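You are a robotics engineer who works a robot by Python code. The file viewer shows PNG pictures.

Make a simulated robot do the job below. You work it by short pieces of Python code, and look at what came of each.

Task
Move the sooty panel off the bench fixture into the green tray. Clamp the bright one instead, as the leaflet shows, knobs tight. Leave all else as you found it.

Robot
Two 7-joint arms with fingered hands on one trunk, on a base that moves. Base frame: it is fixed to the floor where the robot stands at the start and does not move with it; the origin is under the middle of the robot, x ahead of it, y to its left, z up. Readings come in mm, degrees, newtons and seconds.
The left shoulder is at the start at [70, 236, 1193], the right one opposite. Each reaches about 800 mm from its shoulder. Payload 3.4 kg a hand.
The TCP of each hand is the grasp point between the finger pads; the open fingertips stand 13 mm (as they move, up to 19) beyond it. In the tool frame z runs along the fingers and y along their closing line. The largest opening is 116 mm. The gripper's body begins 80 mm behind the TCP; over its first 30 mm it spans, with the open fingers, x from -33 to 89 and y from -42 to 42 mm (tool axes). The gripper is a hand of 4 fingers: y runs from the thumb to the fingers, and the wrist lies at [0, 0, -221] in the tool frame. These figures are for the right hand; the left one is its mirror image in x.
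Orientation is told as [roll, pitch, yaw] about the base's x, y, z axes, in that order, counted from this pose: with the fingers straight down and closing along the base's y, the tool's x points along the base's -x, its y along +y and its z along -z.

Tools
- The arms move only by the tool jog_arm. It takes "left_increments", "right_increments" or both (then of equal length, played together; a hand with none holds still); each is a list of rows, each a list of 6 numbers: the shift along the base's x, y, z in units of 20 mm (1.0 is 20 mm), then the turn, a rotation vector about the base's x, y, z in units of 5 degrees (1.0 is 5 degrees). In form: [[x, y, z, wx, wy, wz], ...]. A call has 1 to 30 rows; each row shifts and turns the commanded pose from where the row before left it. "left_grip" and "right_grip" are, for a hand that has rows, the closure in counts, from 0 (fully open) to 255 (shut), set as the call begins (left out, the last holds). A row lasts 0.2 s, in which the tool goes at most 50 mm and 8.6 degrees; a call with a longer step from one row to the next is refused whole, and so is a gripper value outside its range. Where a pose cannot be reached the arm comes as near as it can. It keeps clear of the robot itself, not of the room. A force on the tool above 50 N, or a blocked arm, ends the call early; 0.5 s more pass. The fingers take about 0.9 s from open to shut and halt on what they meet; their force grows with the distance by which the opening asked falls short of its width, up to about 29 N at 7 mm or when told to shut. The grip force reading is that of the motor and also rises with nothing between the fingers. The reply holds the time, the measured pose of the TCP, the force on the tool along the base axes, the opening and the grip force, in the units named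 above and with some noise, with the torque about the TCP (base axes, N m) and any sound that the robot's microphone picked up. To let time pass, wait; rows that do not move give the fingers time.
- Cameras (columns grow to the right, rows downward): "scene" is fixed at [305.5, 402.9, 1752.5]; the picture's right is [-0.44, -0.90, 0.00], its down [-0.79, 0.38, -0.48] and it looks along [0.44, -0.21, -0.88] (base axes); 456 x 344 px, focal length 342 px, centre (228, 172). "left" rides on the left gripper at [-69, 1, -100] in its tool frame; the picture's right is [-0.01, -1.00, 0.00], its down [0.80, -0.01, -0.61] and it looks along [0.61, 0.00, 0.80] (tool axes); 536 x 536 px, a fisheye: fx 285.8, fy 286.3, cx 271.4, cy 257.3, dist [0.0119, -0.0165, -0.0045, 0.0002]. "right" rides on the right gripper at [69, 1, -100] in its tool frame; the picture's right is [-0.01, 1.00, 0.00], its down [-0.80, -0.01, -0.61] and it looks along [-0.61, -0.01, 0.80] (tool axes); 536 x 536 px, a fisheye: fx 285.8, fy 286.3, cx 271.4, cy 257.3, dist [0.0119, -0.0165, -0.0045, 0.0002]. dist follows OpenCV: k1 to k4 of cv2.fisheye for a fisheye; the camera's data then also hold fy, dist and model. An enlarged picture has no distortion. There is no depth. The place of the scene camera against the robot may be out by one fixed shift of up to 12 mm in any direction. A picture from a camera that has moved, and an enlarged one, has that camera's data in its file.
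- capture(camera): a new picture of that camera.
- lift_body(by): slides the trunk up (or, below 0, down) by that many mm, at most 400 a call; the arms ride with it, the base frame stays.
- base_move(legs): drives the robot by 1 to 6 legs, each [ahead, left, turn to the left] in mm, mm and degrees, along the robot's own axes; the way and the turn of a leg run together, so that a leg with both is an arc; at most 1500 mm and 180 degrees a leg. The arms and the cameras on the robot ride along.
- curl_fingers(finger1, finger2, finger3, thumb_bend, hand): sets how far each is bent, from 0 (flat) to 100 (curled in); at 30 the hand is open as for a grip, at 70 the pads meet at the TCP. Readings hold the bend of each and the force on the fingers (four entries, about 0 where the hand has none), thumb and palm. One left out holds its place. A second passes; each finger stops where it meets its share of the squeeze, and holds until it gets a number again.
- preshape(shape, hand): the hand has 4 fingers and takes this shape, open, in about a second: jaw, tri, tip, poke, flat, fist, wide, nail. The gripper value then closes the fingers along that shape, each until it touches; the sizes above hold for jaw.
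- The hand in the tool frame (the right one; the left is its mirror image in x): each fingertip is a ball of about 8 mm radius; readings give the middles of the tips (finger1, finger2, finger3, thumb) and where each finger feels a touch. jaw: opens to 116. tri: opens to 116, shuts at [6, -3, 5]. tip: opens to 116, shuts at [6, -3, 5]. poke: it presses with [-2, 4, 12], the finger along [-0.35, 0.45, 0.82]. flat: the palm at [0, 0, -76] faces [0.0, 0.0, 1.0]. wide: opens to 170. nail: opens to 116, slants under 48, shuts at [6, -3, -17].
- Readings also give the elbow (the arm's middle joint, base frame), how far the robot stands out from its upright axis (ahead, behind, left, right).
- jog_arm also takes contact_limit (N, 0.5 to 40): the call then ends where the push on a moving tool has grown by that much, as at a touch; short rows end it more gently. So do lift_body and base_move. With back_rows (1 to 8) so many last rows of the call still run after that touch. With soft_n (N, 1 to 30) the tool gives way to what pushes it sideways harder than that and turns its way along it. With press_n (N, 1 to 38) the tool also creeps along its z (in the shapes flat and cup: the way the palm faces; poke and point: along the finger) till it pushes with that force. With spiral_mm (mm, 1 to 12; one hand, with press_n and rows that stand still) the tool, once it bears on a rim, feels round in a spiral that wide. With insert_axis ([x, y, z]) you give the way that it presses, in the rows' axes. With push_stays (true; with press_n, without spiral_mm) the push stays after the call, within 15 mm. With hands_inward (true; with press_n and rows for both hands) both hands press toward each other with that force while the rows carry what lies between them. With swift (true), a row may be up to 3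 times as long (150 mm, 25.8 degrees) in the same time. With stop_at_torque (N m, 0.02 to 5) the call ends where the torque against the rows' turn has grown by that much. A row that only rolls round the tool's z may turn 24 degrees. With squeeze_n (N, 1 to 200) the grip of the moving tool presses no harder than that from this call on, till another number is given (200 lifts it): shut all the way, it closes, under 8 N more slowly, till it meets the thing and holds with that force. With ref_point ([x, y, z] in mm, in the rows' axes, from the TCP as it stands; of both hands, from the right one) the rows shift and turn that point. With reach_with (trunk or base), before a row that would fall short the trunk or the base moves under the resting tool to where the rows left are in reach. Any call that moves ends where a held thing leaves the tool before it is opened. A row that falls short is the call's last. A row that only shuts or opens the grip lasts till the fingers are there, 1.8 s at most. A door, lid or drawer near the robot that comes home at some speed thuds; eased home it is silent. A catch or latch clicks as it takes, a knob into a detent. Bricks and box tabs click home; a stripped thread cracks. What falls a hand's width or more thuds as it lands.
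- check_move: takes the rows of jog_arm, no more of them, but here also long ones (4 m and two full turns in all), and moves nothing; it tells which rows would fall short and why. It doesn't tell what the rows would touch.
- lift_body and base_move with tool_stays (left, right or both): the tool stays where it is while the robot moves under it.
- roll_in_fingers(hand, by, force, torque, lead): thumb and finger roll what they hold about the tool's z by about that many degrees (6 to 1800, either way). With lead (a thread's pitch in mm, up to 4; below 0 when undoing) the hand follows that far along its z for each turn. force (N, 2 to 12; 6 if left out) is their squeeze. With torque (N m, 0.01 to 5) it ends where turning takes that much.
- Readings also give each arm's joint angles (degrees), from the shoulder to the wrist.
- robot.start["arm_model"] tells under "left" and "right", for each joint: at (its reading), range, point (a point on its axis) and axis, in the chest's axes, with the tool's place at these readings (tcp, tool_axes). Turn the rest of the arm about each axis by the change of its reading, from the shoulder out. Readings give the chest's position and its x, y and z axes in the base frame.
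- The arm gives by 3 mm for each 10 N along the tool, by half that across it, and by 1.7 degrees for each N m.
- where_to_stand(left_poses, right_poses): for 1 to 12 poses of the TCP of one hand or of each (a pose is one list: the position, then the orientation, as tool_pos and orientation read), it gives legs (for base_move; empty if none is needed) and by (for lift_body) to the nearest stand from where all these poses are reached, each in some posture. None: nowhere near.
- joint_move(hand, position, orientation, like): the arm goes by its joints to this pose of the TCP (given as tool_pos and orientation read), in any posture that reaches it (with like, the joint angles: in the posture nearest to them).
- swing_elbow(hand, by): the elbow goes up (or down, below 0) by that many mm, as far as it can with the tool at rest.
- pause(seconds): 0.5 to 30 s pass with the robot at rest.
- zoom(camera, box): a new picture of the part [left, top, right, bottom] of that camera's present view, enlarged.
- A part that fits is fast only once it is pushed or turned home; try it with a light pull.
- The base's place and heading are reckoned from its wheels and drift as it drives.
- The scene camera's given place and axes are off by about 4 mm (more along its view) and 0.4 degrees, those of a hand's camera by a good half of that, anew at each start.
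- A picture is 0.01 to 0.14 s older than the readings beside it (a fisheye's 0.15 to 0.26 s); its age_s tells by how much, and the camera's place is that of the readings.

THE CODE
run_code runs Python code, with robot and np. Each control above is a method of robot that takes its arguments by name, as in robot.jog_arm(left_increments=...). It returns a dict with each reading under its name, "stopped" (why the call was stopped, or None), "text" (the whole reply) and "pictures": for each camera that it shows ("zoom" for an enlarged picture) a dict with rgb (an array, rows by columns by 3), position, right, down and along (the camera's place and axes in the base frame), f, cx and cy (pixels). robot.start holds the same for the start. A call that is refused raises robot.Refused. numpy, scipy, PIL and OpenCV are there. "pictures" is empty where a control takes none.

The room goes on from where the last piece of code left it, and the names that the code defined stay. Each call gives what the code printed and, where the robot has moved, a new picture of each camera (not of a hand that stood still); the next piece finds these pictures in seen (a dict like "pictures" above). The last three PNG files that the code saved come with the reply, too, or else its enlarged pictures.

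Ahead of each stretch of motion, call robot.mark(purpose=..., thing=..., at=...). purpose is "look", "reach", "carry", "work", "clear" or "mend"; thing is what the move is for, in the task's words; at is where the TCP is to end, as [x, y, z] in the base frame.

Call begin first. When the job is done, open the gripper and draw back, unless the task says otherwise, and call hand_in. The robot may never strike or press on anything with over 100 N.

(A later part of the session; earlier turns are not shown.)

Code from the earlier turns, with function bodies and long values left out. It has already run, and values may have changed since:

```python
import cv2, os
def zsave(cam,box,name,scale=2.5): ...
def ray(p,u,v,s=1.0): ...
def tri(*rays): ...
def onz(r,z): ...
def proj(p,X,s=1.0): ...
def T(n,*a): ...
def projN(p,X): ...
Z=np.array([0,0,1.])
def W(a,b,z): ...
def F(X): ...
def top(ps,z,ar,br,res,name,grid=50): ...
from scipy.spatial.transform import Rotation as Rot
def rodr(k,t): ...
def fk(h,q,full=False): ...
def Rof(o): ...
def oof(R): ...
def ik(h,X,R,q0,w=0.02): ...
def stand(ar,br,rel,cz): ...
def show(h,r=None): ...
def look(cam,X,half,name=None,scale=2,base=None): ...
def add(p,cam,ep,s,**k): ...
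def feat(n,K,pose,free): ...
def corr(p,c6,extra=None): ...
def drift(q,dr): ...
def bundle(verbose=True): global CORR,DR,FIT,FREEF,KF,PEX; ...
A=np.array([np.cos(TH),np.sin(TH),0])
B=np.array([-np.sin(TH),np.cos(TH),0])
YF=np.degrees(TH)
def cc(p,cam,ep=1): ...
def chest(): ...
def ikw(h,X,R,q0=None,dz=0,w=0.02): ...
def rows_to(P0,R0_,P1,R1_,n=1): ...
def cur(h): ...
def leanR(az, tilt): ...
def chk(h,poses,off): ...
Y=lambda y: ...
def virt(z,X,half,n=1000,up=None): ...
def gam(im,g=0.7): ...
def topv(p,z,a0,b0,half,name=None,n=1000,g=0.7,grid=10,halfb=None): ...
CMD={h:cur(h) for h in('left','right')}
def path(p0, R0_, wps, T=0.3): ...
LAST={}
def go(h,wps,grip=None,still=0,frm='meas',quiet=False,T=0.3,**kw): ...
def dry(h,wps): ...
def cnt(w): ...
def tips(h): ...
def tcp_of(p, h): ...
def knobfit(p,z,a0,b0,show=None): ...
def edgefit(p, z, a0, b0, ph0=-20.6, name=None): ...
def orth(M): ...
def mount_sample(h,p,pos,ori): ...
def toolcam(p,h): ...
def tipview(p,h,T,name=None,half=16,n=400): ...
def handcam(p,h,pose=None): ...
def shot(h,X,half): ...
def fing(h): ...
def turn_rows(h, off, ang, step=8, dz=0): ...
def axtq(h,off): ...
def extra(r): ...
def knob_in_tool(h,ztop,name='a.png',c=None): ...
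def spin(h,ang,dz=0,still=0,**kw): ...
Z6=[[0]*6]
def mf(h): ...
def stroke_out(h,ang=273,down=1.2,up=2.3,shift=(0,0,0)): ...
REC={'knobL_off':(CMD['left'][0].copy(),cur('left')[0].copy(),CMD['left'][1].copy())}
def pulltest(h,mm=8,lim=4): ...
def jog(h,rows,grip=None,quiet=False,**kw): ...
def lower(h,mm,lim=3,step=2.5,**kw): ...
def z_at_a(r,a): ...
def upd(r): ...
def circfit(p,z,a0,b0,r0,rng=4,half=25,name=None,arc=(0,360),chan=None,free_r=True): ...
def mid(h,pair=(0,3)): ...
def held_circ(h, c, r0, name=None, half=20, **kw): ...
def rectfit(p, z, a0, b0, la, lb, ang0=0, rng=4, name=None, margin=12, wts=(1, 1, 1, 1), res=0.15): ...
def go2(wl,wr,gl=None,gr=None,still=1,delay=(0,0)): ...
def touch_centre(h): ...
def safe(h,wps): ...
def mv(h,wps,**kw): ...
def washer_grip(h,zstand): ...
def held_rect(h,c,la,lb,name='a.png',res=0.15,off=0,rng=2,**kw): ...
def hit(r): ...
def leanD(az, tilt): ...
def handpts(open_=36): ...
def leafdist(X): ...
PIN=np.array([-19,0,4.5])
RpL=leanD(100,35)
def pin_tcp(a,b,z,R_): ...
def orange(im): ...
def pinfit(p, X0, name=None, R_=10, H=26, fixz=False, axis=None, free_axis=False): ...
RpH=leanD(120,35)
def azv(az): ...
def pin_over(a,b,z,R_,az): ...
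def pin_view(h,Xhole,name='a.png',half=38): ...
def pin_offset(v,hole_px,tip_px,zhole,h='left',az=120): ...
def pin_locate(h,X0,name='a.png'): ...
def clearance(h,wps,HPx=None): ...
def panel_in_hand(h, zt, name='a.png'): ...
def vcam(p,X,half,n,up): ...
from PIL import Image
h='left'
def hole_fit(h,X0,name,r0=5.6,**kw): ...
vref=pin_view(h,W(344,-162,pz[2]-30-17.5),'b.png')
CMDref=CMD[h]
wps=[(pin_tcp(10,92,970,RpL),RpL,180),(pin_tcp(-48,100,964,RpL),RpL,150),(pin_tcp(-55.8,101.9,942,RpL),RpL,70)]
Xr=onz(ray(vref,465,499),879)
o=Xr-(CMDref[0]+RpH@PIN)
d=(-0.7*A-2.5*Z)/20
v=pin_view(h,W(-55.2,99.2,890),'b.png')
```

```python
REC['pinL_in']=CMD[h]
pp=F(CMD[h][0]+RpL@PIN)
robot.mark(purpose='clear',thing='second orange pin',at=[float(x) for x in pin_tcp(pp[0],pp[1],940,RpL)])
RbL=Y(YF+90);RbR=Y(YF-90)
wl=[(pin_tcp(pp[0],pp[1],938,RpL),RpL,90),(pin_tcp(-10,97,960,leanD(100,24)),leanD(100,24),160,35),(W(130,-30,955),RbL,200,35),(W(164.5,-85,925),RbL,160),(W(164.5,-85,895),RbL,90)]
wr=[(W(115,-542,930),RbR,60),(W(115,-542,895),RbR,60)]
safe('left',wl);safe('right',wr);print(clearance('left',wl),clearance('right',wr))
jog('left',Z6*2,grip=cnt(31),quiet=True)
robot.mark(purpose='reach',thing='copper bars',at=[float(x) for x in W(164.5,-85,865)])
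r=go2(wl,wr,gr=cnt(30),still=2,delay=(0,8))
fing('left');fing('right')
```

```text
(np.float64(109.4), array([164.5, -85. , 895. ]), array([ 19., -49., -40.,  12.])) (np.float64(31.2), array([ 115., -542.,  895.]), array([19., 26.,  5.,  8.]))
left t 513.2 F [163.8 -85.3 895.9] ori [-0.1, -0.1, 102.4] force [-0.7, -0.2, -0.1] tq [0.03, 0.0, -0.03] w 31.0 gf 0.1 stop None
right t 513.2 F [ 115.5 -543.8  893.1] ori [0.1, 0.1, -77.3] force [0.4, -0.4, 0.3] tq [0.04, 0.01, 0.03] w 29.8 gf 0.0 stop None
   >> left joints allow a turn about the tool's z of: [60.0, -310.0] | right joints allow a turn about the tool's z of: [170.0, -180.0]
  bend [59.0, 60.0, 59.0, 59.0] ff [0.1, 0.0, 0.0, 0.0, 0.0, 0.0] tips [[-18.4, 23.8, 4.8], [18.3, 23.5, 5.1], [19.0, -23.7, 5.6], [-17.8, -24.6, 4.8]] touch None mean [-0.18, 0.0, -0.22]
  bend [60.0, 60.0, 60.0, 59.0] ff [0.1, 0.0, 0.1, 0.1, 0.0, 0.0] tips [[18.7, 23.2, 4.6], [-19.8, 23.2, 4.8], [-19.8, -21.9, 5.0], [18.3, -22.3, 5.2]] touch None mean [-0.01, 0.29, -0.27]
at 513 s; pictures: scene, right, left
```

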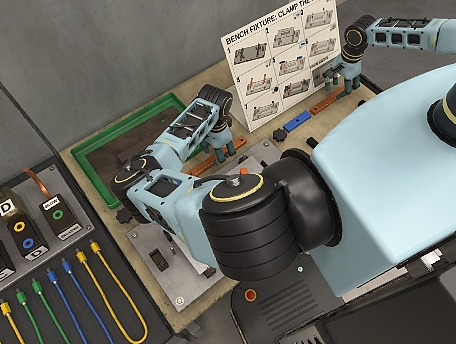

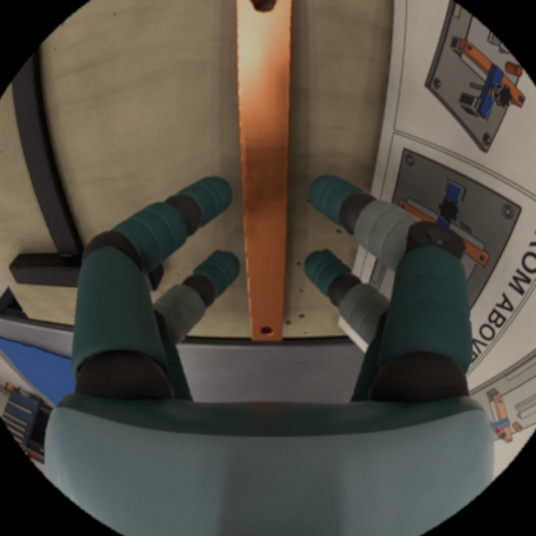

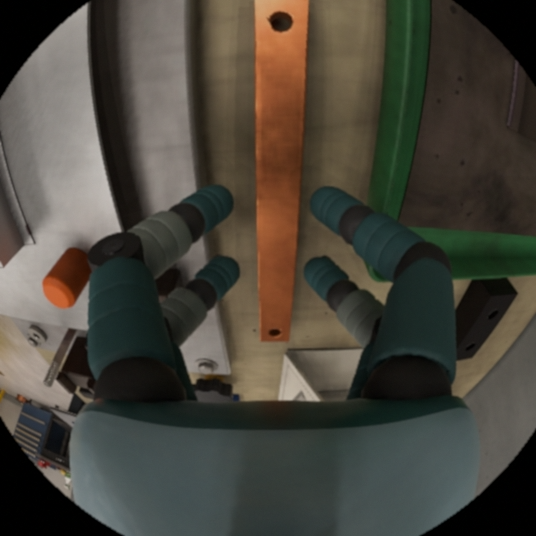

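```python
def darkfit(h,X0,half=12,r0=4.5,rng=4,free_r=True):
    p=shot(h,X0,half*1.6);fa=F(X0)
    x,vis=circfit(p,X0[2],fa[0],fa[1],r0,rng=rng,half=half,free_r=free_r)
    return x,vis,p
ims=[]
HB={}
for h_,pts_ in (('left',[(167,10),(167,-180)]),('right',[(117,-447),(117,-637)])):
    HB[h_]=[]
    for a_,b_ in pts_:
        x,vis,p=darkfit(h_,W(a_,b_,865),half=16,rng=7);print(h_,x);ims.append(cv2.resize(vis,(400,400)));HB[h_].append((x,p))
Image.fromarray(np.vstack([np.hstack(ims[:2]),np.hstack(ims[2:])])).save('a.png')
```

```text
left [167.1   9.    5. ]
left [ 167.6 -183.     4.6]
right [ 112.6 -443.5    5.2]
right [ 111.9 -640.6    4.7]
at 513 s; pictures: a.png
```

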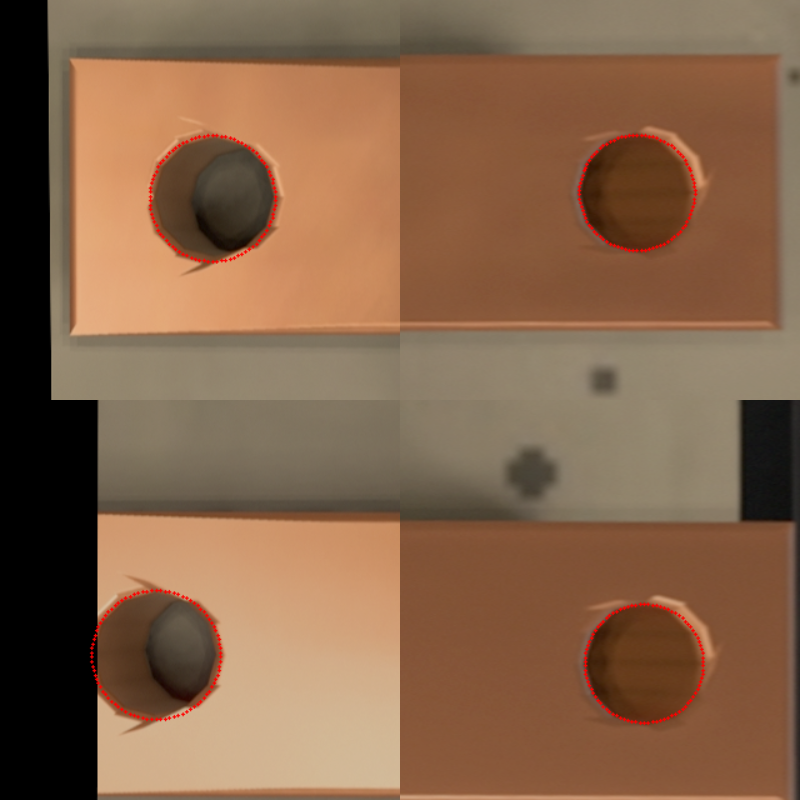

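```python
wl=[(W(167.2,-86.5,882),RbL,50),(W(167.2,-86.5,867),RbL,35)]
wr=[(W(112.5,-540,884),RbR,50),(W(112.5,-540,869.5),RbR,35)]
r=go2(wl,wr,still=2);fing('left');fing('right')
ims=[]
for h_,pts_ in (('left',[(167.3,-182)]),('right',[(112,-635)])):
    x,X2,t=held_rect(h_,[0,0,1.0],22,60,name=h_+'.png',wts=(1,1,0,0),rng=3)
    for a_,b_ in pts_:
        x,vis,p=darkfit(h_,W(a_,b_,CMD[h_][0][2]-1),half=16,rng=7);print(h_,x);ims.append(cv2.resize(vis,(400,400)))
Image.fromarray(np.hstack(ims)).save('a.png')
```

```text
left t 514.6 F [167.7 -86.4 865.3] ori [-0.1, -0.1, 102.4] force [-0.7, 0.7, 1.0] tq [-0.02, 0.01, -0.02] w 31.0 gf 0.0 stop None
right t 514.6 F [ 114.1 -540.8  868.3] ori [0.1, 0.2, -77.3] force [-0.6, 0.1, 0.9] tq [-0.02, -0.01, -0.01] w 29.8 gf 0.1 stop None
   >> left joints allow a turn about the tool's z of: [60.0, -310.0] | right joints allow a turn about the tool's z of: [170.0, -170.0]
  bend [59.0, 60.0, 59.0, 59.0] ff [0.0, 0.1, 0.0, 0.1, 0.0, 0.0] tips [[-18.4, 23.8, 4.8], [18.3, 23.5, 5.1], [19.0, -23.7, 5.6], [-17.8, -24.6, 4.8]] touch None mean [0.67, -0.19, 0.15]
  bend [60.0, 60.0, 60.0, 59.0] ff [0.0, 0.0, 0.0, 0.0, 0.0, 0.1] tips [[18.7, 23.2, 4.6], [-19.8, 23.2, 4.8], [-19.8, -21.9, 5.0], [18.3, -22.3, 5.2]] touch None mean [0.0, 0.26, 0.17]
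  rect [167.235, -88.343, 0.257, 0.981] by size [167.3 -89.7 864.1] score 6.5
  tool [ 3.2 -0.1  2.9] angle vs tool 0.25
left [ 167.3 -182.3    4.5]
  rect [111.296, -559.753, -0.0, 0.985] by size [ 111.3 -561.   867. ] score 7.8
  tool [-21.   -1.3   2.4] angle vs tool -0.3
right [ 110.9 -635.1    4.5]
at 515 s; pictures: scene, right, left, left.png, right.png, a.png
```

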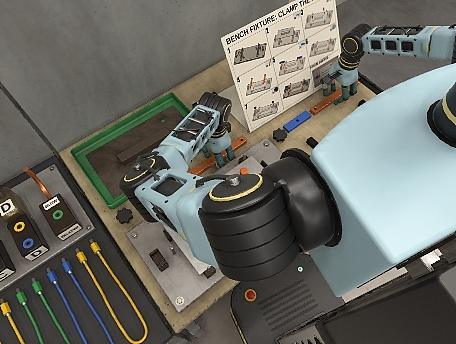

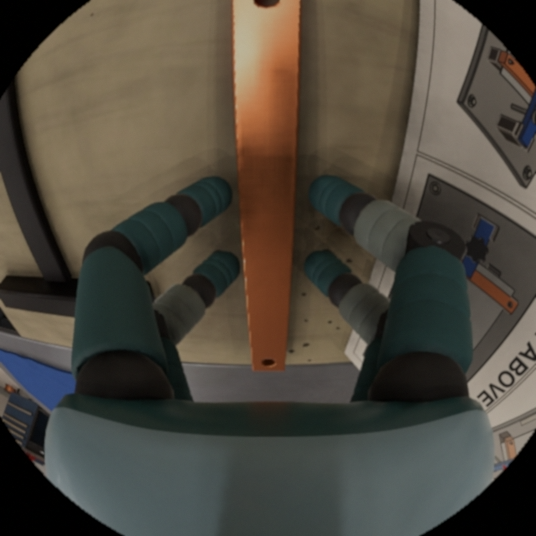

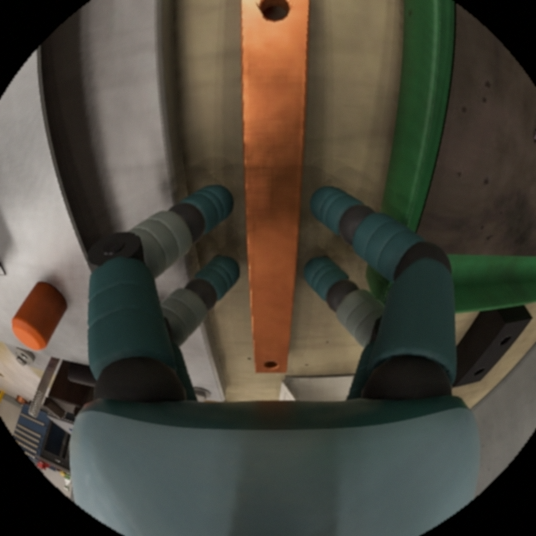

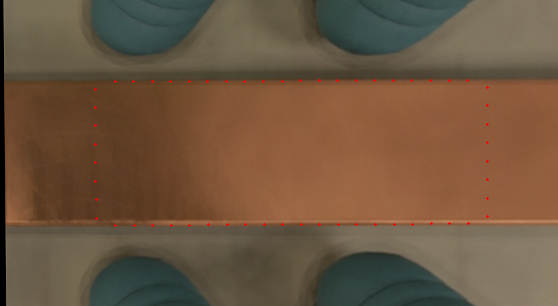

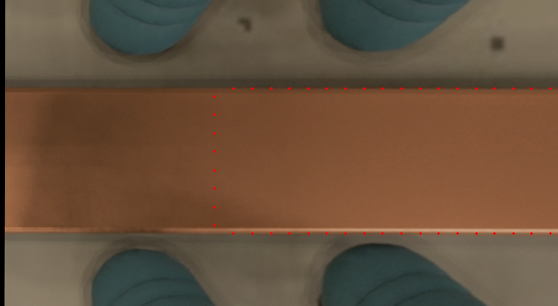

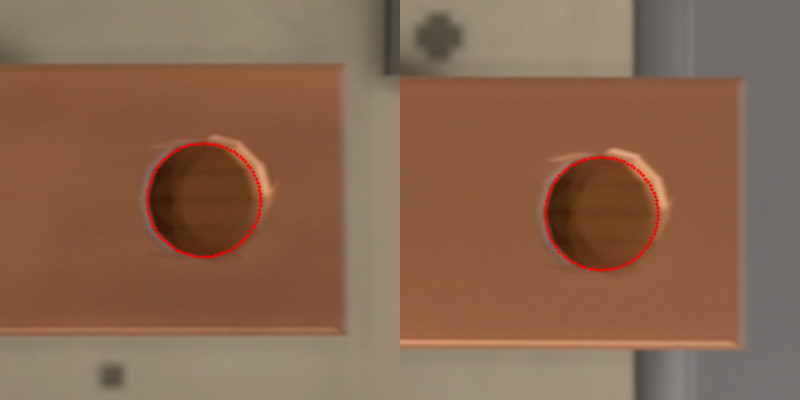

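```python
def both(rl,rr,**kw):
    n=max(len(rl),len(rr));rl=rl+Z6*(n-len(rl));rr=rr+Z6*(n-len(rr))
    r=upd(robot.jog_arm(left_increments=[list(map(float,w)) for w in rl],right_increments=[list(map(float,w)) for w in rr],**kw));LAST['r']=r
    for h_,rows in (('left',rl),('right',rr)):
        p,R_=CMD[h_]
        for w in rows: p=p+np.array(w[:3])*20;R_=Rot.from_rotvec(np.radians(np.array(w[3:])*5)).as_matrix()@R_
        CMD[h_]=cur(h_) if r['stopped'] else (p,R_)
    show('left');show('right');return r
r=both([[0,0,-1.0/20,0,0,0]]+Z6*9,[[*((-1.2*A-2.3*Z)/20),0,0,0]]+Z6*9,left_grip=255,right_grip=255,squeeze_n=22)
fing('left');fing('right')
```

```text
left t 516.7 F [167.6 -85.2 864.2] ori [-0.1, -0.1, 102.4] force [0.2, 1.1, 0.3] tq [0.0, 0.03, -0.06] w 18.6 gf 21.9 stop None
right t 516.7 F [ 111.7 -542.6  864. ] ori [0.2, 0.1, -77.3] force [0.2, -1.5, 0.2] tq [-0.02, -0.01, 0.02] w 18.4 gf 22.0 stop None
  bend [65.0, 65.0, 64.0, 63.0] ff [20.1, 20.5, 19.5, 0.0, 21.0, 0.1] tips [[-19.5, 15.0, 4.3], [19.5, 15.1, 4.7], [19.0, -15.8, 3.9], [-17.7, -15.4, 3.4]] touch [[-19.4, 10.3, 3.6], [18.5, 9.3, 4.2], [19.1, -12.1, 4.6], [-17.8, -11.0, 4.5]] mean [0.08, 0.48, 0.13]
  bend [65.0, 65.0, 65.0, 64.0] ff [20.7, 20.2, 19.2, 0.0, 21.5, 0.0] tips [[18.6, 16.3, 3.5], [-18.6, 16.1, 3.6], [-19.0, -15.9, 3.8], [17.2, -15.7, 4.1]] touch [[18.4, 11.1, 3.6], [-18.9, 11.1, 3.4], [-19.1, -11.8, 4.6], [18.2, -10.6, 3.9]] mean [0.03, -0.66, 0.41]
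at 517 s; pictures: scene, right, left
```

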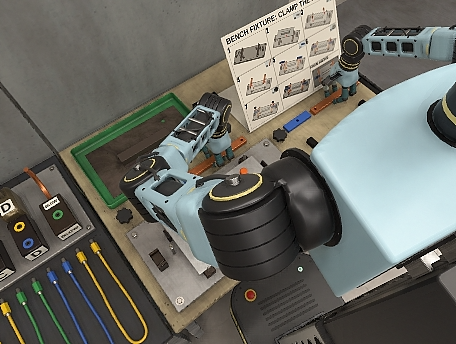

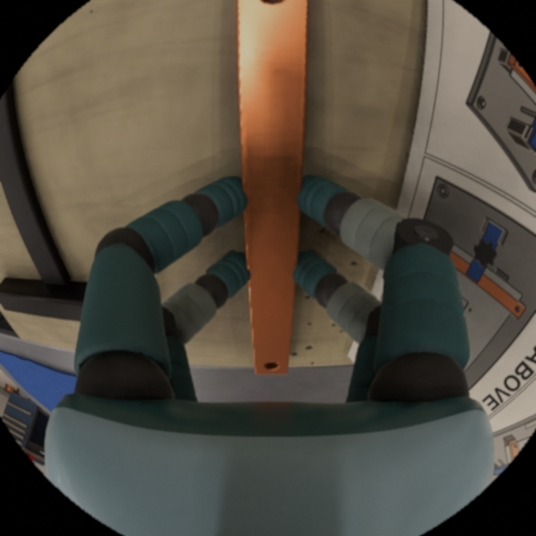

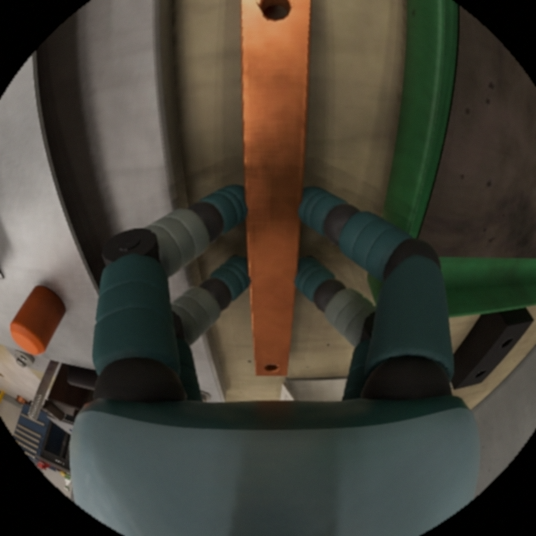

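```python
RL2=Y(YF+180);RR2=Y(YF)
pl=F(CMD['left'][0]);pr=F(CMD['right'][0])
RLm=Y(YF+170)
wl=[(W(pl[0],pl[1],885),RbL,40),(W(pl[0]-5,pl[1]+5,960),RbL,110),(W(15,95,966),RL2,170,40),(W(0,118,950),RL2,70)]
wr=[(W(pr[0],pr[1],885),RbR,40),(W(pr[0]-15,pr[1]+5,964),RbR,110),(W(0,-195,970),RR2,170,40),(W(0,-158,966),RR2,100),(W(0,-152,954),RR2,50)]
safe('left',wl);safe('right',wr);print(clearance('left',wl),clearance('right',wr))
barpts=np.array([[x,0,7,14] for x in np.linspace(-100,100,9)],float)
print(clearance('left',wl,barpts),clearance('right',wr,barpts))
robot.mark(purpose='carry',thing='copper bars',at=[float(x) for x in W(0,134.8,907)])
r=go2(wl,wr,still=3)
fing('left');fing('right')
```

```text
(np.float64(106.6), array([167.2, -86.5, 868.9]), array([ 19. , -39.5, -60. ,  13. ])) (np.float64(21.1), array([ 111.3, -540. ,  870. ]), array([19. , 31.8, -6.2,  9. ]))
(np.float64(22.4), array([167.2, -86.5, 868.9]), array([100.,   0.,   7.,  14.])) (np.float64(39.5), array([ 111.3, -540. ,  870. ]), array([-100.,    0.,    7.,   14.]))
left t 522.7 F [ -1.3 116.6 952.8] ori [0.1, -0.5, -167.4] force [-0.5, -0.1, -6.5] tq [-0.03, 0.01, -0.02] w 18.4 gf 22.2 stop None
right t 522.7 F [   1.8 -154.4  953.9] ori [0.3, -0.1, 12.5] force [-0.2, -0.7, -6.4] tq [0.01, 0.03, -0.01] w 18.5 gf 21.8 stop None
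   >> left joints allow a turn about the tool's z of: [160.0, -190.0] | right joints allow a turn about the tool's z of: [230.0, -170.0]
  bend [65.0, 65.0, 64.0, 63.0] ff [19.7, 20.2, 20.0, 0.0, 19.9, 0.0] tips [[-19.5, 15.0, 4.3], [19.5, 15.1, 4.7], [18.2, -17.1, 3.1], [-17.7, -15.4, 3.4]] touch [[-18.6, 9.5, 3.6], [19.3, 10.0, 4.3], [18.4, -11.7, 4.6], [-17.9, -12.6, 4.1]] mean [0.17, -0.05, -6.39]
  bend [65.0, 65.0, 65.0, 64.0] ff [20.2, 19.5, 19.1, 0.1, 20.6, 0.0] tips [[18.6, 16.3, 3.5], [-18.6, 16.1, 3.6], [-19.0, -15.9, 3.8], [17.2, -15.7, 4.1]] touch [[18.8, 11.4, 3.8], [-19.1, 11.4, 4.1], [-18.9, -10.7, 4.7], [18.0, -11.6, 3.6]] mean [0.0, 0.05, -6.61]
at 523 s; pictures: scene, right, left
```

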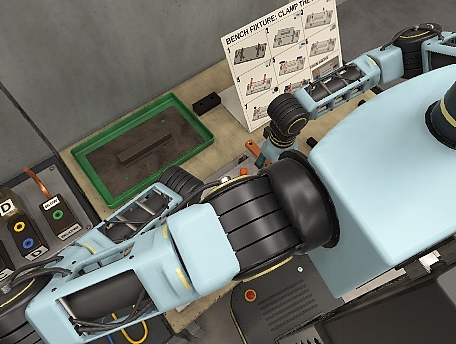

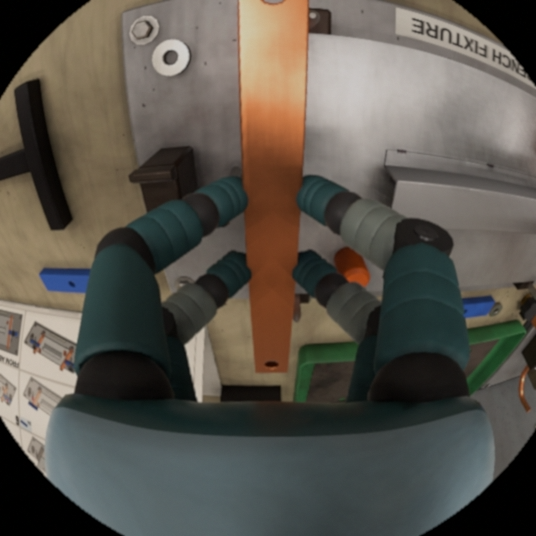

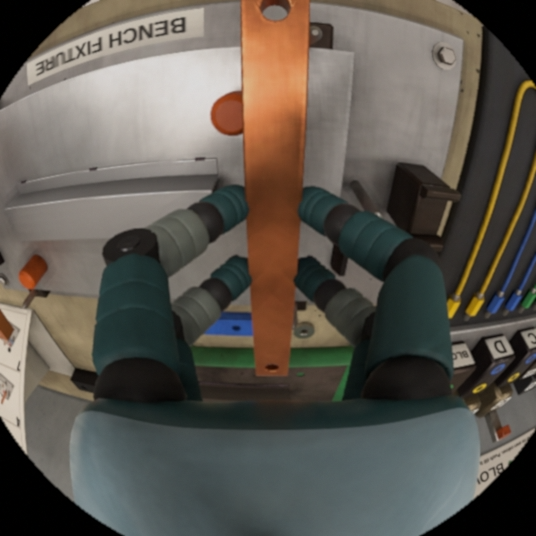

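```python
def crop(h,X,half,n=500,g=0.7,grid=5):
    p=shot(h,X,half*1.5);fa=F(X);return topv(p,X[2],fa[0],fa[1],half,n=n,g=g,grid=grid),p
for h_,s in (('left',1),('right',-1)):
    c=F(CMD[h_][0]);ims=[]
    for a_ in (-95.3,95.3):
        x,vis,p=darkfit(h_,W(a_,c[1],c[2]-0.5),half=16,rng=5);print(h_,'hole',x);ims.append(cv2.resize(vis,(500,500)))
    im2=[]
    for a_ in (-95.3,95.3):
        im,p=crop(h_,W(a_,s*134.8,915),20);im2.append(im)
    Image.fromarray(np.vstack([np.hstack(ims),np.hstack(im2)])).save(h_+'.png')
```

```text
left hole [-94.  117.5   4.9]
left hole [ 97.3 119.1   4.4]
right hole [ -94.3 -150.5    4.7]
right hole [  97.7 -152.     4.5]
at 523 s; pictures: left.png, right.png
```

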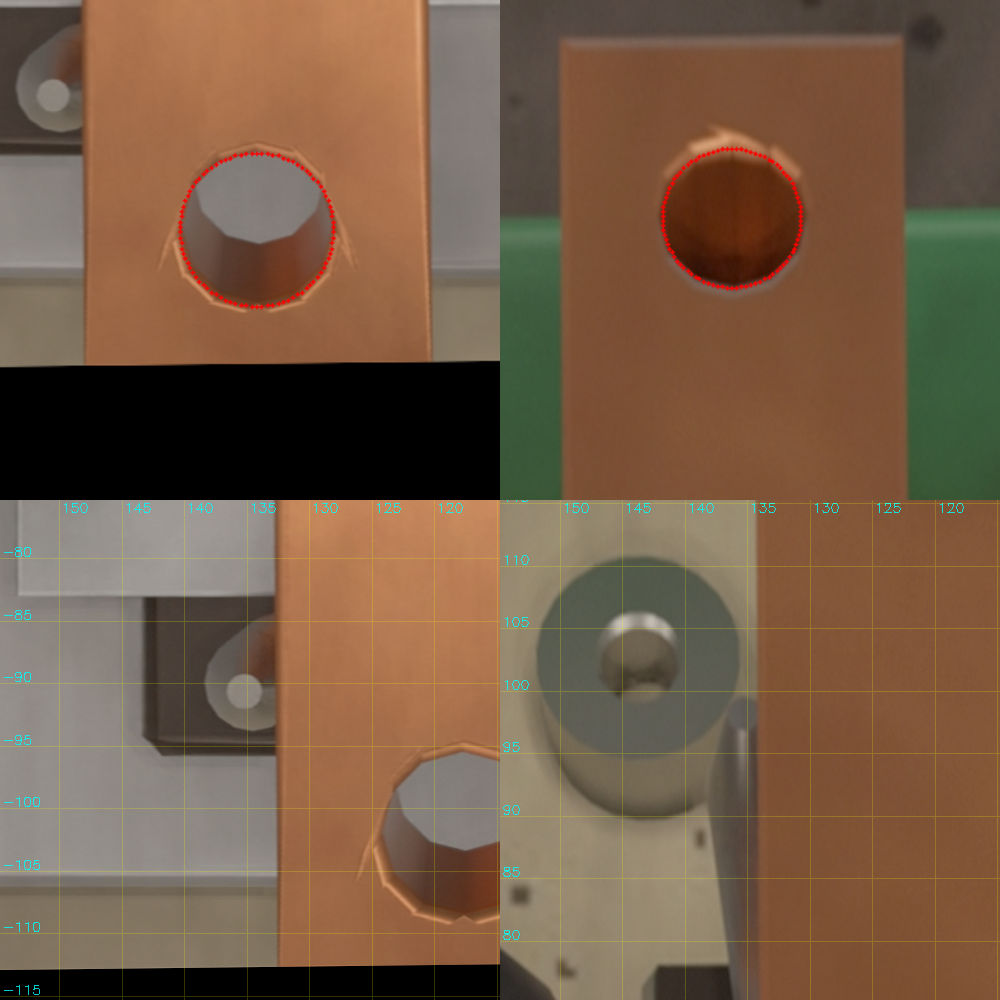

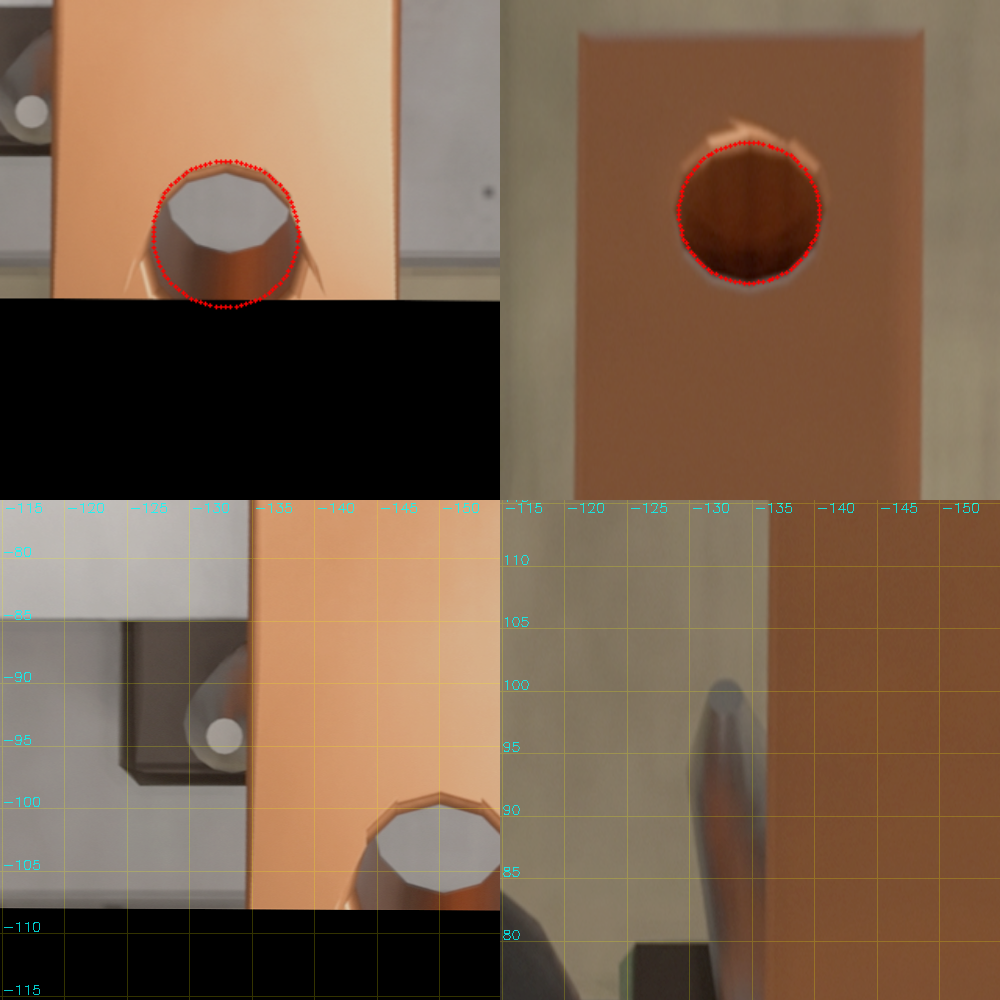

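```python
RL3=Y(YF+180-0.4);RR3=Y(YF+0.42)
wl=[(W(3.0,135.2,941),RL3,45),(W(3.0,135.2,933),RL3,30)]
wr=[(W(0.6,-133.9,945),RR3,45),(W(0.6,-133.9,936.5),RR3,30)]
r=go2(wl,wr,still=2)
def near_view(h_,a_,b_,ztip):
    c=F(CMD[h_][0]);p=shot(h_,W(a_,b_,(ztip+c[2])/2),26)
    i1=topv(p,c[2]-0.5,a_,b_,16,n=500,grid=2);i2=topv(p,ztip,a_,b_,16,n=500,grid=2)
    return np.hstack([i1,i2])
Image.fromarray(np.vstack([near_view('left',-91,135,913.8),near_view('right',-94,-133,917.3)])).save('a.png')
```

```text
left t 524.3 F [  1.3 135.2 934.4] ori [0.0, 0.1, -167.9] force [0.3, -0.3, -6.4] tq [0.01, 0.01, 0.01] w 18.4 gf 22.2 stop None
right t 524.3 F [   1.3 -136.   935.6] ori [0.2, 0.1, 13.0] force [0.1, -0.6, -6.5] tq [-0.02, 0.0, 0.01] w 18.4 gf 22.0 stop None
   >> left joints allow a turn about the tool's z of: [150.0, -190.0] | right joints allow a turn about the tool's z of: [230.0, -170.0]
at 524 s; pictures: scene, right, left, a.png
```

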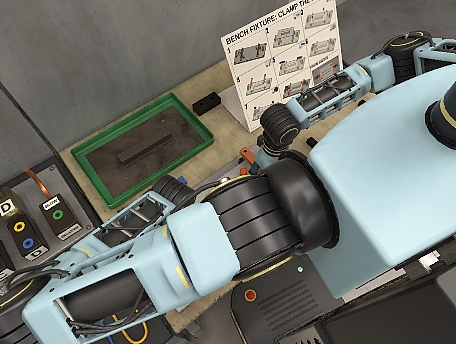

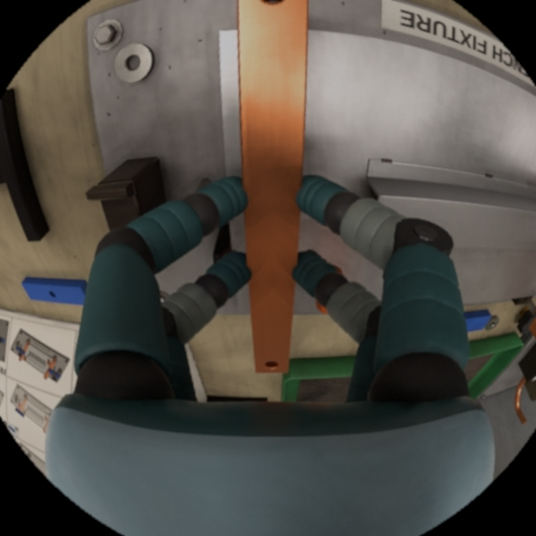

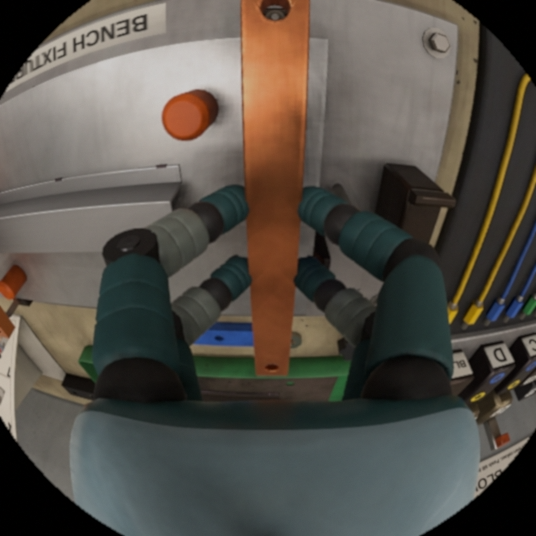

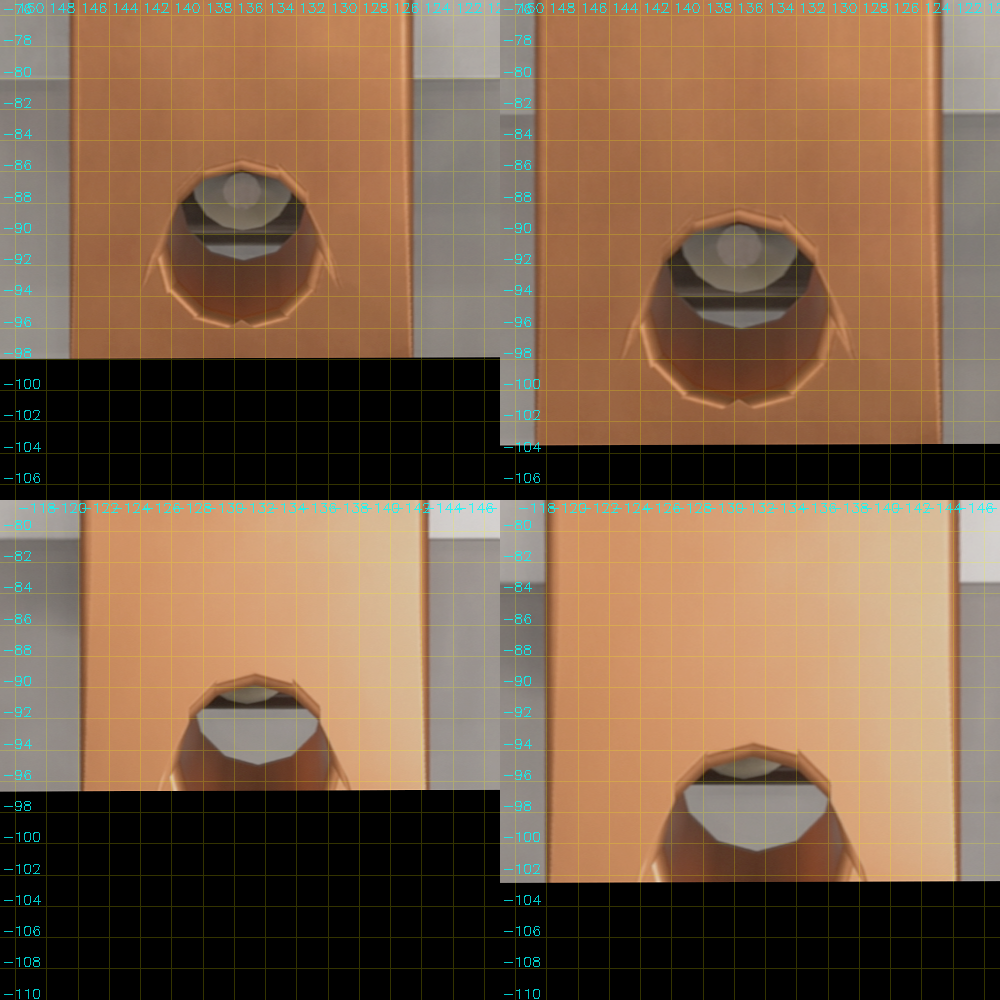

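```python
robot.mark(purpose='work',thing='left copper bar',at=[float(x) for x in W(3,135.2,905)])
r=lower('left',33,lim=5,step=2.5);fing('left');print(F(CMD['left'][0]))
c=F(CMD['left'][0])
i1,p=crop('left',W(-91,135.3,c[2]),16);i2,p=crop('left',W(99.6,135.3,c[2]),16)
Image.fromarray(np.hstack([i1,i2])).save('a.png')
```

```text
left t 527.5 F [  1.6 135.7 907.6] ori [0.0, 0.1, -167.9] force [-0.3, -1.0, -4.8] tq [0.02, 0.02, 0.02] w 18.6 gf 22.2 stop stopped in row 14 (left hand): the force on the tool changed by as much as was asked; the commanded pose now lies on the row's line, as far along as the tool got
   >> stopped in row 14 (left hand): the force on the tool changed by as much as was asked; the commanded pose now lies on the row's line, as far along as t
  bend [65.0, 65.0, 64.0, 63.0] ff [21.6, 22.2, 21.3, 0.0, 21.0, 0.1] tips [[-19.5, 15.0, 4.3], [19.5, 15.1, 4.7], [18.2, -17.1, 3.1], [-17.7, -15.4, 3.4]] touch [[-18.9, 10.0, 4.1], [19.0, 10.2, 3.4], [19.0, -12.0, 4.1], [-18.1, -12.2, 4.1]] mean None
[  3.  135.2 907.6]
at 528 s; pictures: scene, left, a.png
```

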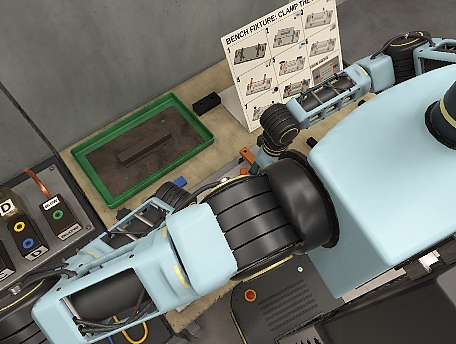

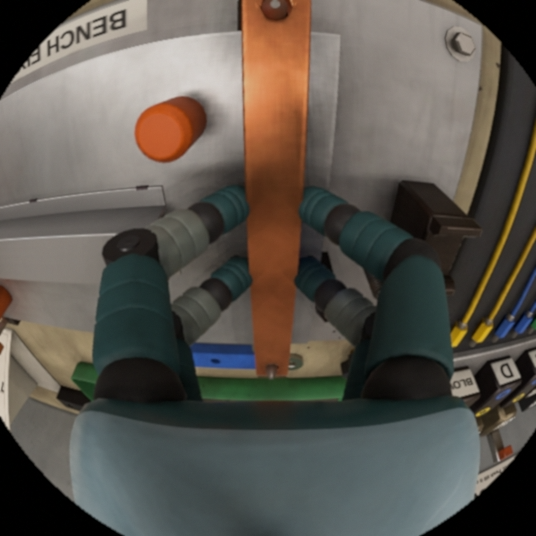

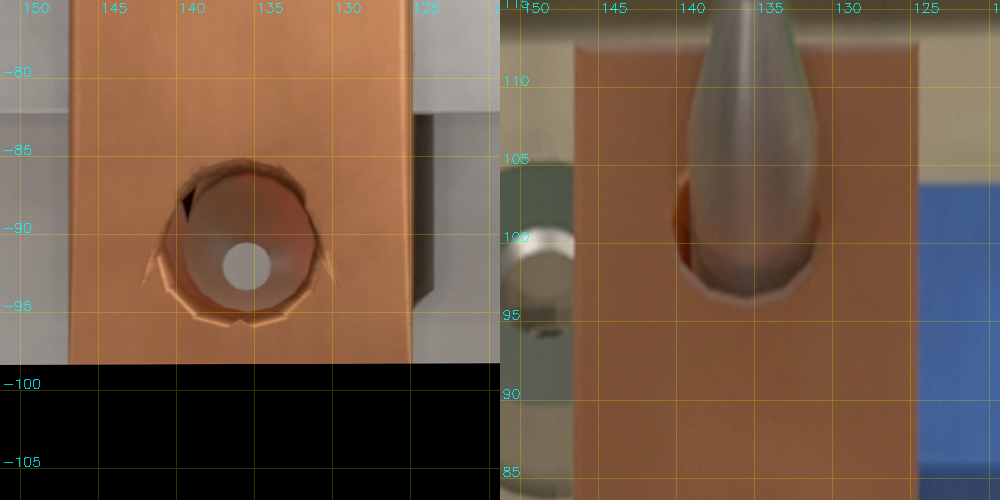

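```python
robot.mark(purpose='work',thing='right copper bar',at=[float(x) for x in W(1.9,-133.5,907)])
jog('right',[[*((1.3*A+0.4*B-1.5*Z)/20),0,0,0]],quiet=True)
r=lower('right',34,lim=5,step=2.5);fing('right');print(F(CMD['right'][0]))
c=F(CMD['right'][0])
i1,p=crop('right',W(-93,-133,c[2]),16);i2,p=crop('right',W(97.6,-133,c[2]),16)
Image.fromarray(np.hstack([i1,i2])).save('a.png')
```

```text
right t 531.2 F [   2.9 -134.2  908.1] ori [0.2, 0.0, 13.0] force [0.1, 0.9, -6.5] tq [0.0, -0.01, -0.02] w 18.7 gf 21.8 stop stopped in row 13 (right hand): the force on the tool changed by as much as was asked; the commanded pose now lies on the row's line, as far along as the tool got
   >> stopped in row 13 (right hand): the force on the tool changed by as much as was asked; the commanded pose now lies on the row's line, as far along as 
  bend [65.0, 65.0, 65.0, 64.0] ff [20.6, 20.0, 20.2, 0.1, 19.9, 0.1] tips [[18.6, 16.3, 3.5], [-18.6, 16.1, 3.6], [-19.0, -15.9, 3.8], [18.3, -17.3, 4.4]] touch [[18.4, 10.2, 4.2], [-18.7, 11.1, 4.6], [-18.6, -11.3, 3.2], [17.6, -11.1, 3.7]] mean None
[   1.9 -133.5  908.1]
at 531 s; pictures: scene, right, a.png
```

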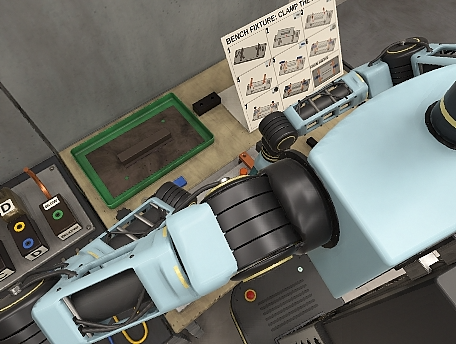

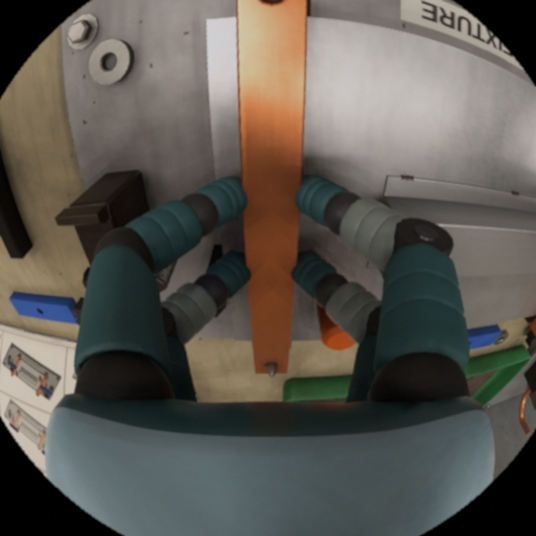

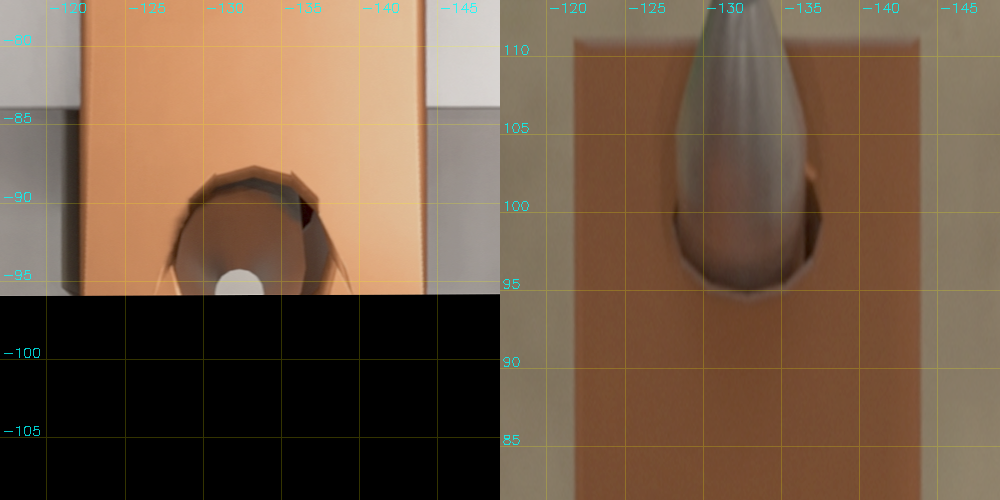

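```python
REC['barL_in']=CMD['left'];REC['barR_in']=CMD['right']
robot.mark(purpose='clear',thing='copper bars',at=[float(x) for x in W(3,135,955)])
both([[0,0,-1.2/20,0,0,0]],[[0,0,-1.5/20,0,0,0]])
both(Z6*2,Z6*2,left_grip=int(cnt(33)),right_grip=int(cnt(34)))
RC=Y(YF-90)
wl=[(W(3,135.2,950),RL3,90),(W(40,125,958),Y(YF+180+25),140,45),(W(160,81,930),RC,160,45),(W(164,79.5,893),RC,90)]
wr=[(W(1.9,-133.5,955),RR3,90),(W(25,-190,962),Y(YF-25),160,45),(W(113,-360,930),RC,170,45),(W(117,-367,895),RC,90)]
safe('left',wl);safe('right',wr);print(clearance('left',wl),clearance('right',wr))
robot.mark(purpose='reach',thing='blue clamps',at=[float(x) for x in W(164,79.5,863)])
r=go2(wl,wr,still=2)
```

```text
left t 531.7 F [  1.5 135.6 907.6] ori [0.0, 0.1, -167.9] force [0.2, -0.9, -4.6] tq [0.0, 0.05, 0.03] w 18.6 gf 22.1 stop None
right t 531.7 F [   3.1 -133.9  907.8] ori [0.2, 0.0, 13.0] force [0.5, -1.2, -4.2] tq [0.02, -0.06, -0.04] w 18.7 gf 22.1 stop None
left t 532.8 F [  0.9 135.3 906.1] ori [0.0, 0.2, -167.9] force [0.1, 0.3, 0.5] tq [-0.01, 0.01, 0.0] w 34.2 gf 0.1 stop None
right t 532.8 F [   4.  -133.   905.5] ori [0.2, 0.0, 13.0] force [0.5, 0.3, 0.2] tq [0.02, 0.03, 0.0] w 36.0 gf 0.1 stop None
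(np.float64(219.8), array([164. ,  79.5, 893. ]), array([ -73.,   10., -100.,   22.])) (np.float64(29.1), array([ 117., -367.,  895.]), array([19., 26.,  5.,  8.]))
left t 537.4 F [162.   78.9 892.1] ori [-0.2, -0.1, -77.4] force [-0.8, -0.5, 0.7] tq [0.0, 0.02, 0.0] w 34.5 gf 0.1 stop None
right t 537.4 F [ 117.8 -367.5  895.5] ori [0.2, -0.2, -77.3] force [-0.5, -0.5, -0.7] tq [-0.04, 0.03, 0.0] w 36.1 gf 0.1 stop None
   >> left joints allow a turn about the tool's z of: [230.0, -170.0] | right joints allow a turn about the tool's z of: [180.0, -210.0]
at 537 s; pictures: scene, right, left
```

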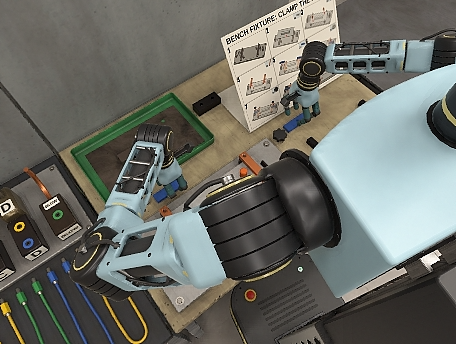

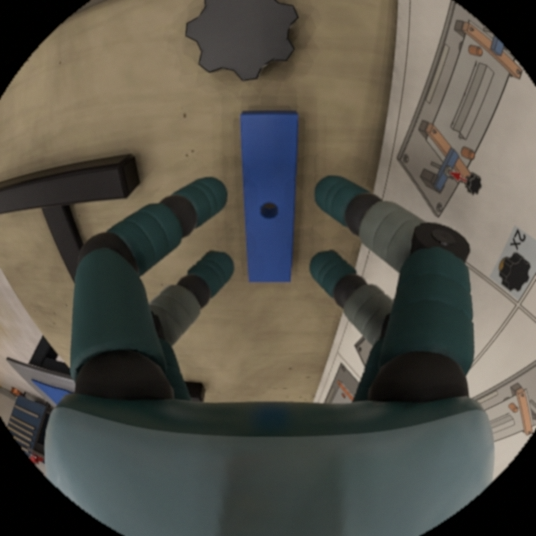

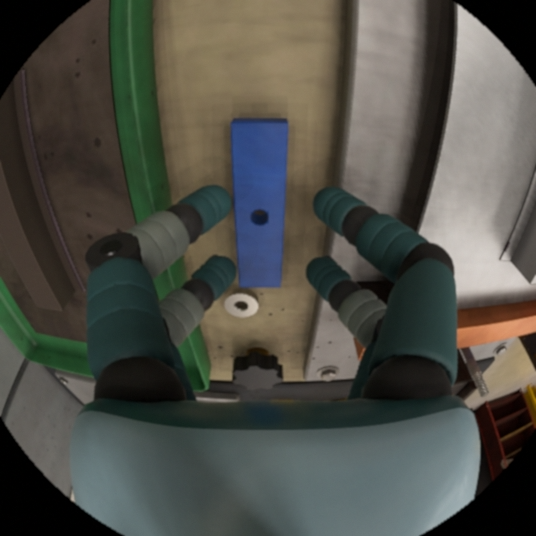

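```python
CL={}
for h_,(a_,b_) in (('left',(169,84)),('right',(116,-372))):
    p=shot(h_,W(a_,b_,861),62)
    x,X2=rectfit(p,861,a_,b_,26,100,rng=4,name=h_+'.png');CL[h_]=(x,X2)
    xh,vis,p=darkfit(h_,W(x[0],x[1],861),half=12,r0=4.65,rng=3);print(' hole',xh)
```

```text
rect [170.6, 83.266, -0.326, 1.004] by size [170.6  82.9 861.6] score 6.1
 hole [170.6  82.8   4.7]
  rect [116.539, -371.835, -0.15, 1.006] by size [ 116.5 -371.4  861.7] score 6.3
 hole [ 116.5 -371.4    4.7]
at 537 s; pictures: left.png, right.png
```

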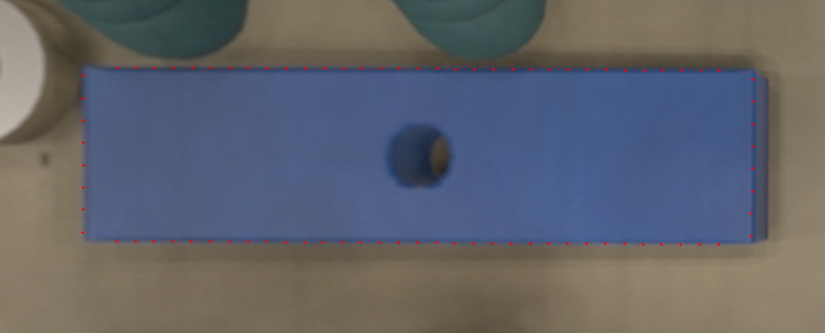

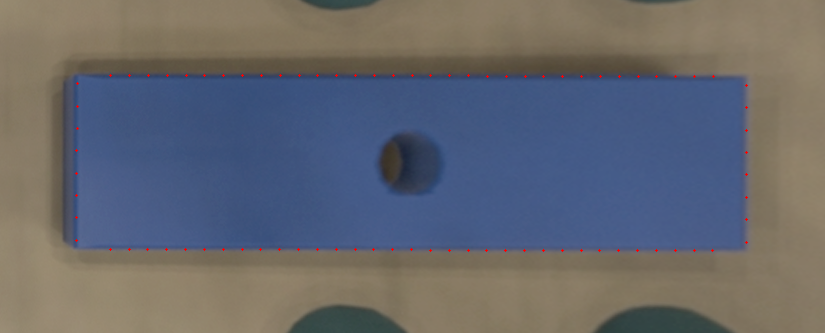

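```python
RCl=Y(YF-90-0.3);RCr=Y(YF-90-0.15)
wl=[(W(170.0,78.1,884),RCl,40),(W(170.0,78.1,869),RCl,30)]
wr=[(W(116.5,-366.5,884),RCr,40),(W(116.5,-366.5,869),RCr,30)]
r=go2(wl,wr,gl=cnt(30.5),still=1);fing('left');fing('right')
for h_,x_ in (('left',4.8),('right',-4.8)):
    x,X2,t=held_rect(h_,[x_,0,7.5],26,100,name=h_+'.png',rng=3)
```

```text
left t 539.2 F [168.8  79.  868.2] ori [0.0, 0.3, -77.9] force [0.3, 0.4, 0.3] tq [0.0, 0.01, 0.0] w 30.5 gf 0.1 stop None
right t 539.2 F [ 115.7 -366.9  871.1] ori [0.1, -0.2, -77.7] force [0.8, 0.5, 0.4] tq [0.0, -0.03, 0.02] w 36.1 gf 0.0 stop None
   >> left joints allow a turn about the tool's z of: [230.0, -170.0] | right joints allow a turn about the tool's z of: [180.0, -210.0]
  bend [60.0, 60.0, 60.0, 59.0] ff [0.0, 0.1, 0.0, 0.0, 0.1, 0.0] tips [[-19.0, 22.7, 5.1], [19.1, 22.2, 5.0], [18.6, -23.3, 5.0], [-17.9, -24.1, 3.9]] touch None mean None
  bend [58.0, 58.0, 58.0, 58.0] ff [0.0, 0.1, 0.0, 0.1, 0.1, 0.0] tips [[19.6, 24.8, 3.7], [-18.8, 25.5, 4.7], [-18.7, -25.1, 5.2], [18.3, -25.2, 4.4]] touch None mean None
  rect [169.032, 80.841, -0.273, 0.995] by size [169.   81.2 860.9] score 6.1
  tool [ 3.1 -1.   8.1] angle vs tool 0.02
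  rect [116.881, -370.383, -0.016, 0.995] by size [ 116.9 -370.7  861. ] score 6.1
  tool [-4.2  0.4  8. ] angle vs tool 0.08
at 539 s; pictures: scene, right, left, left.png, right.png
```

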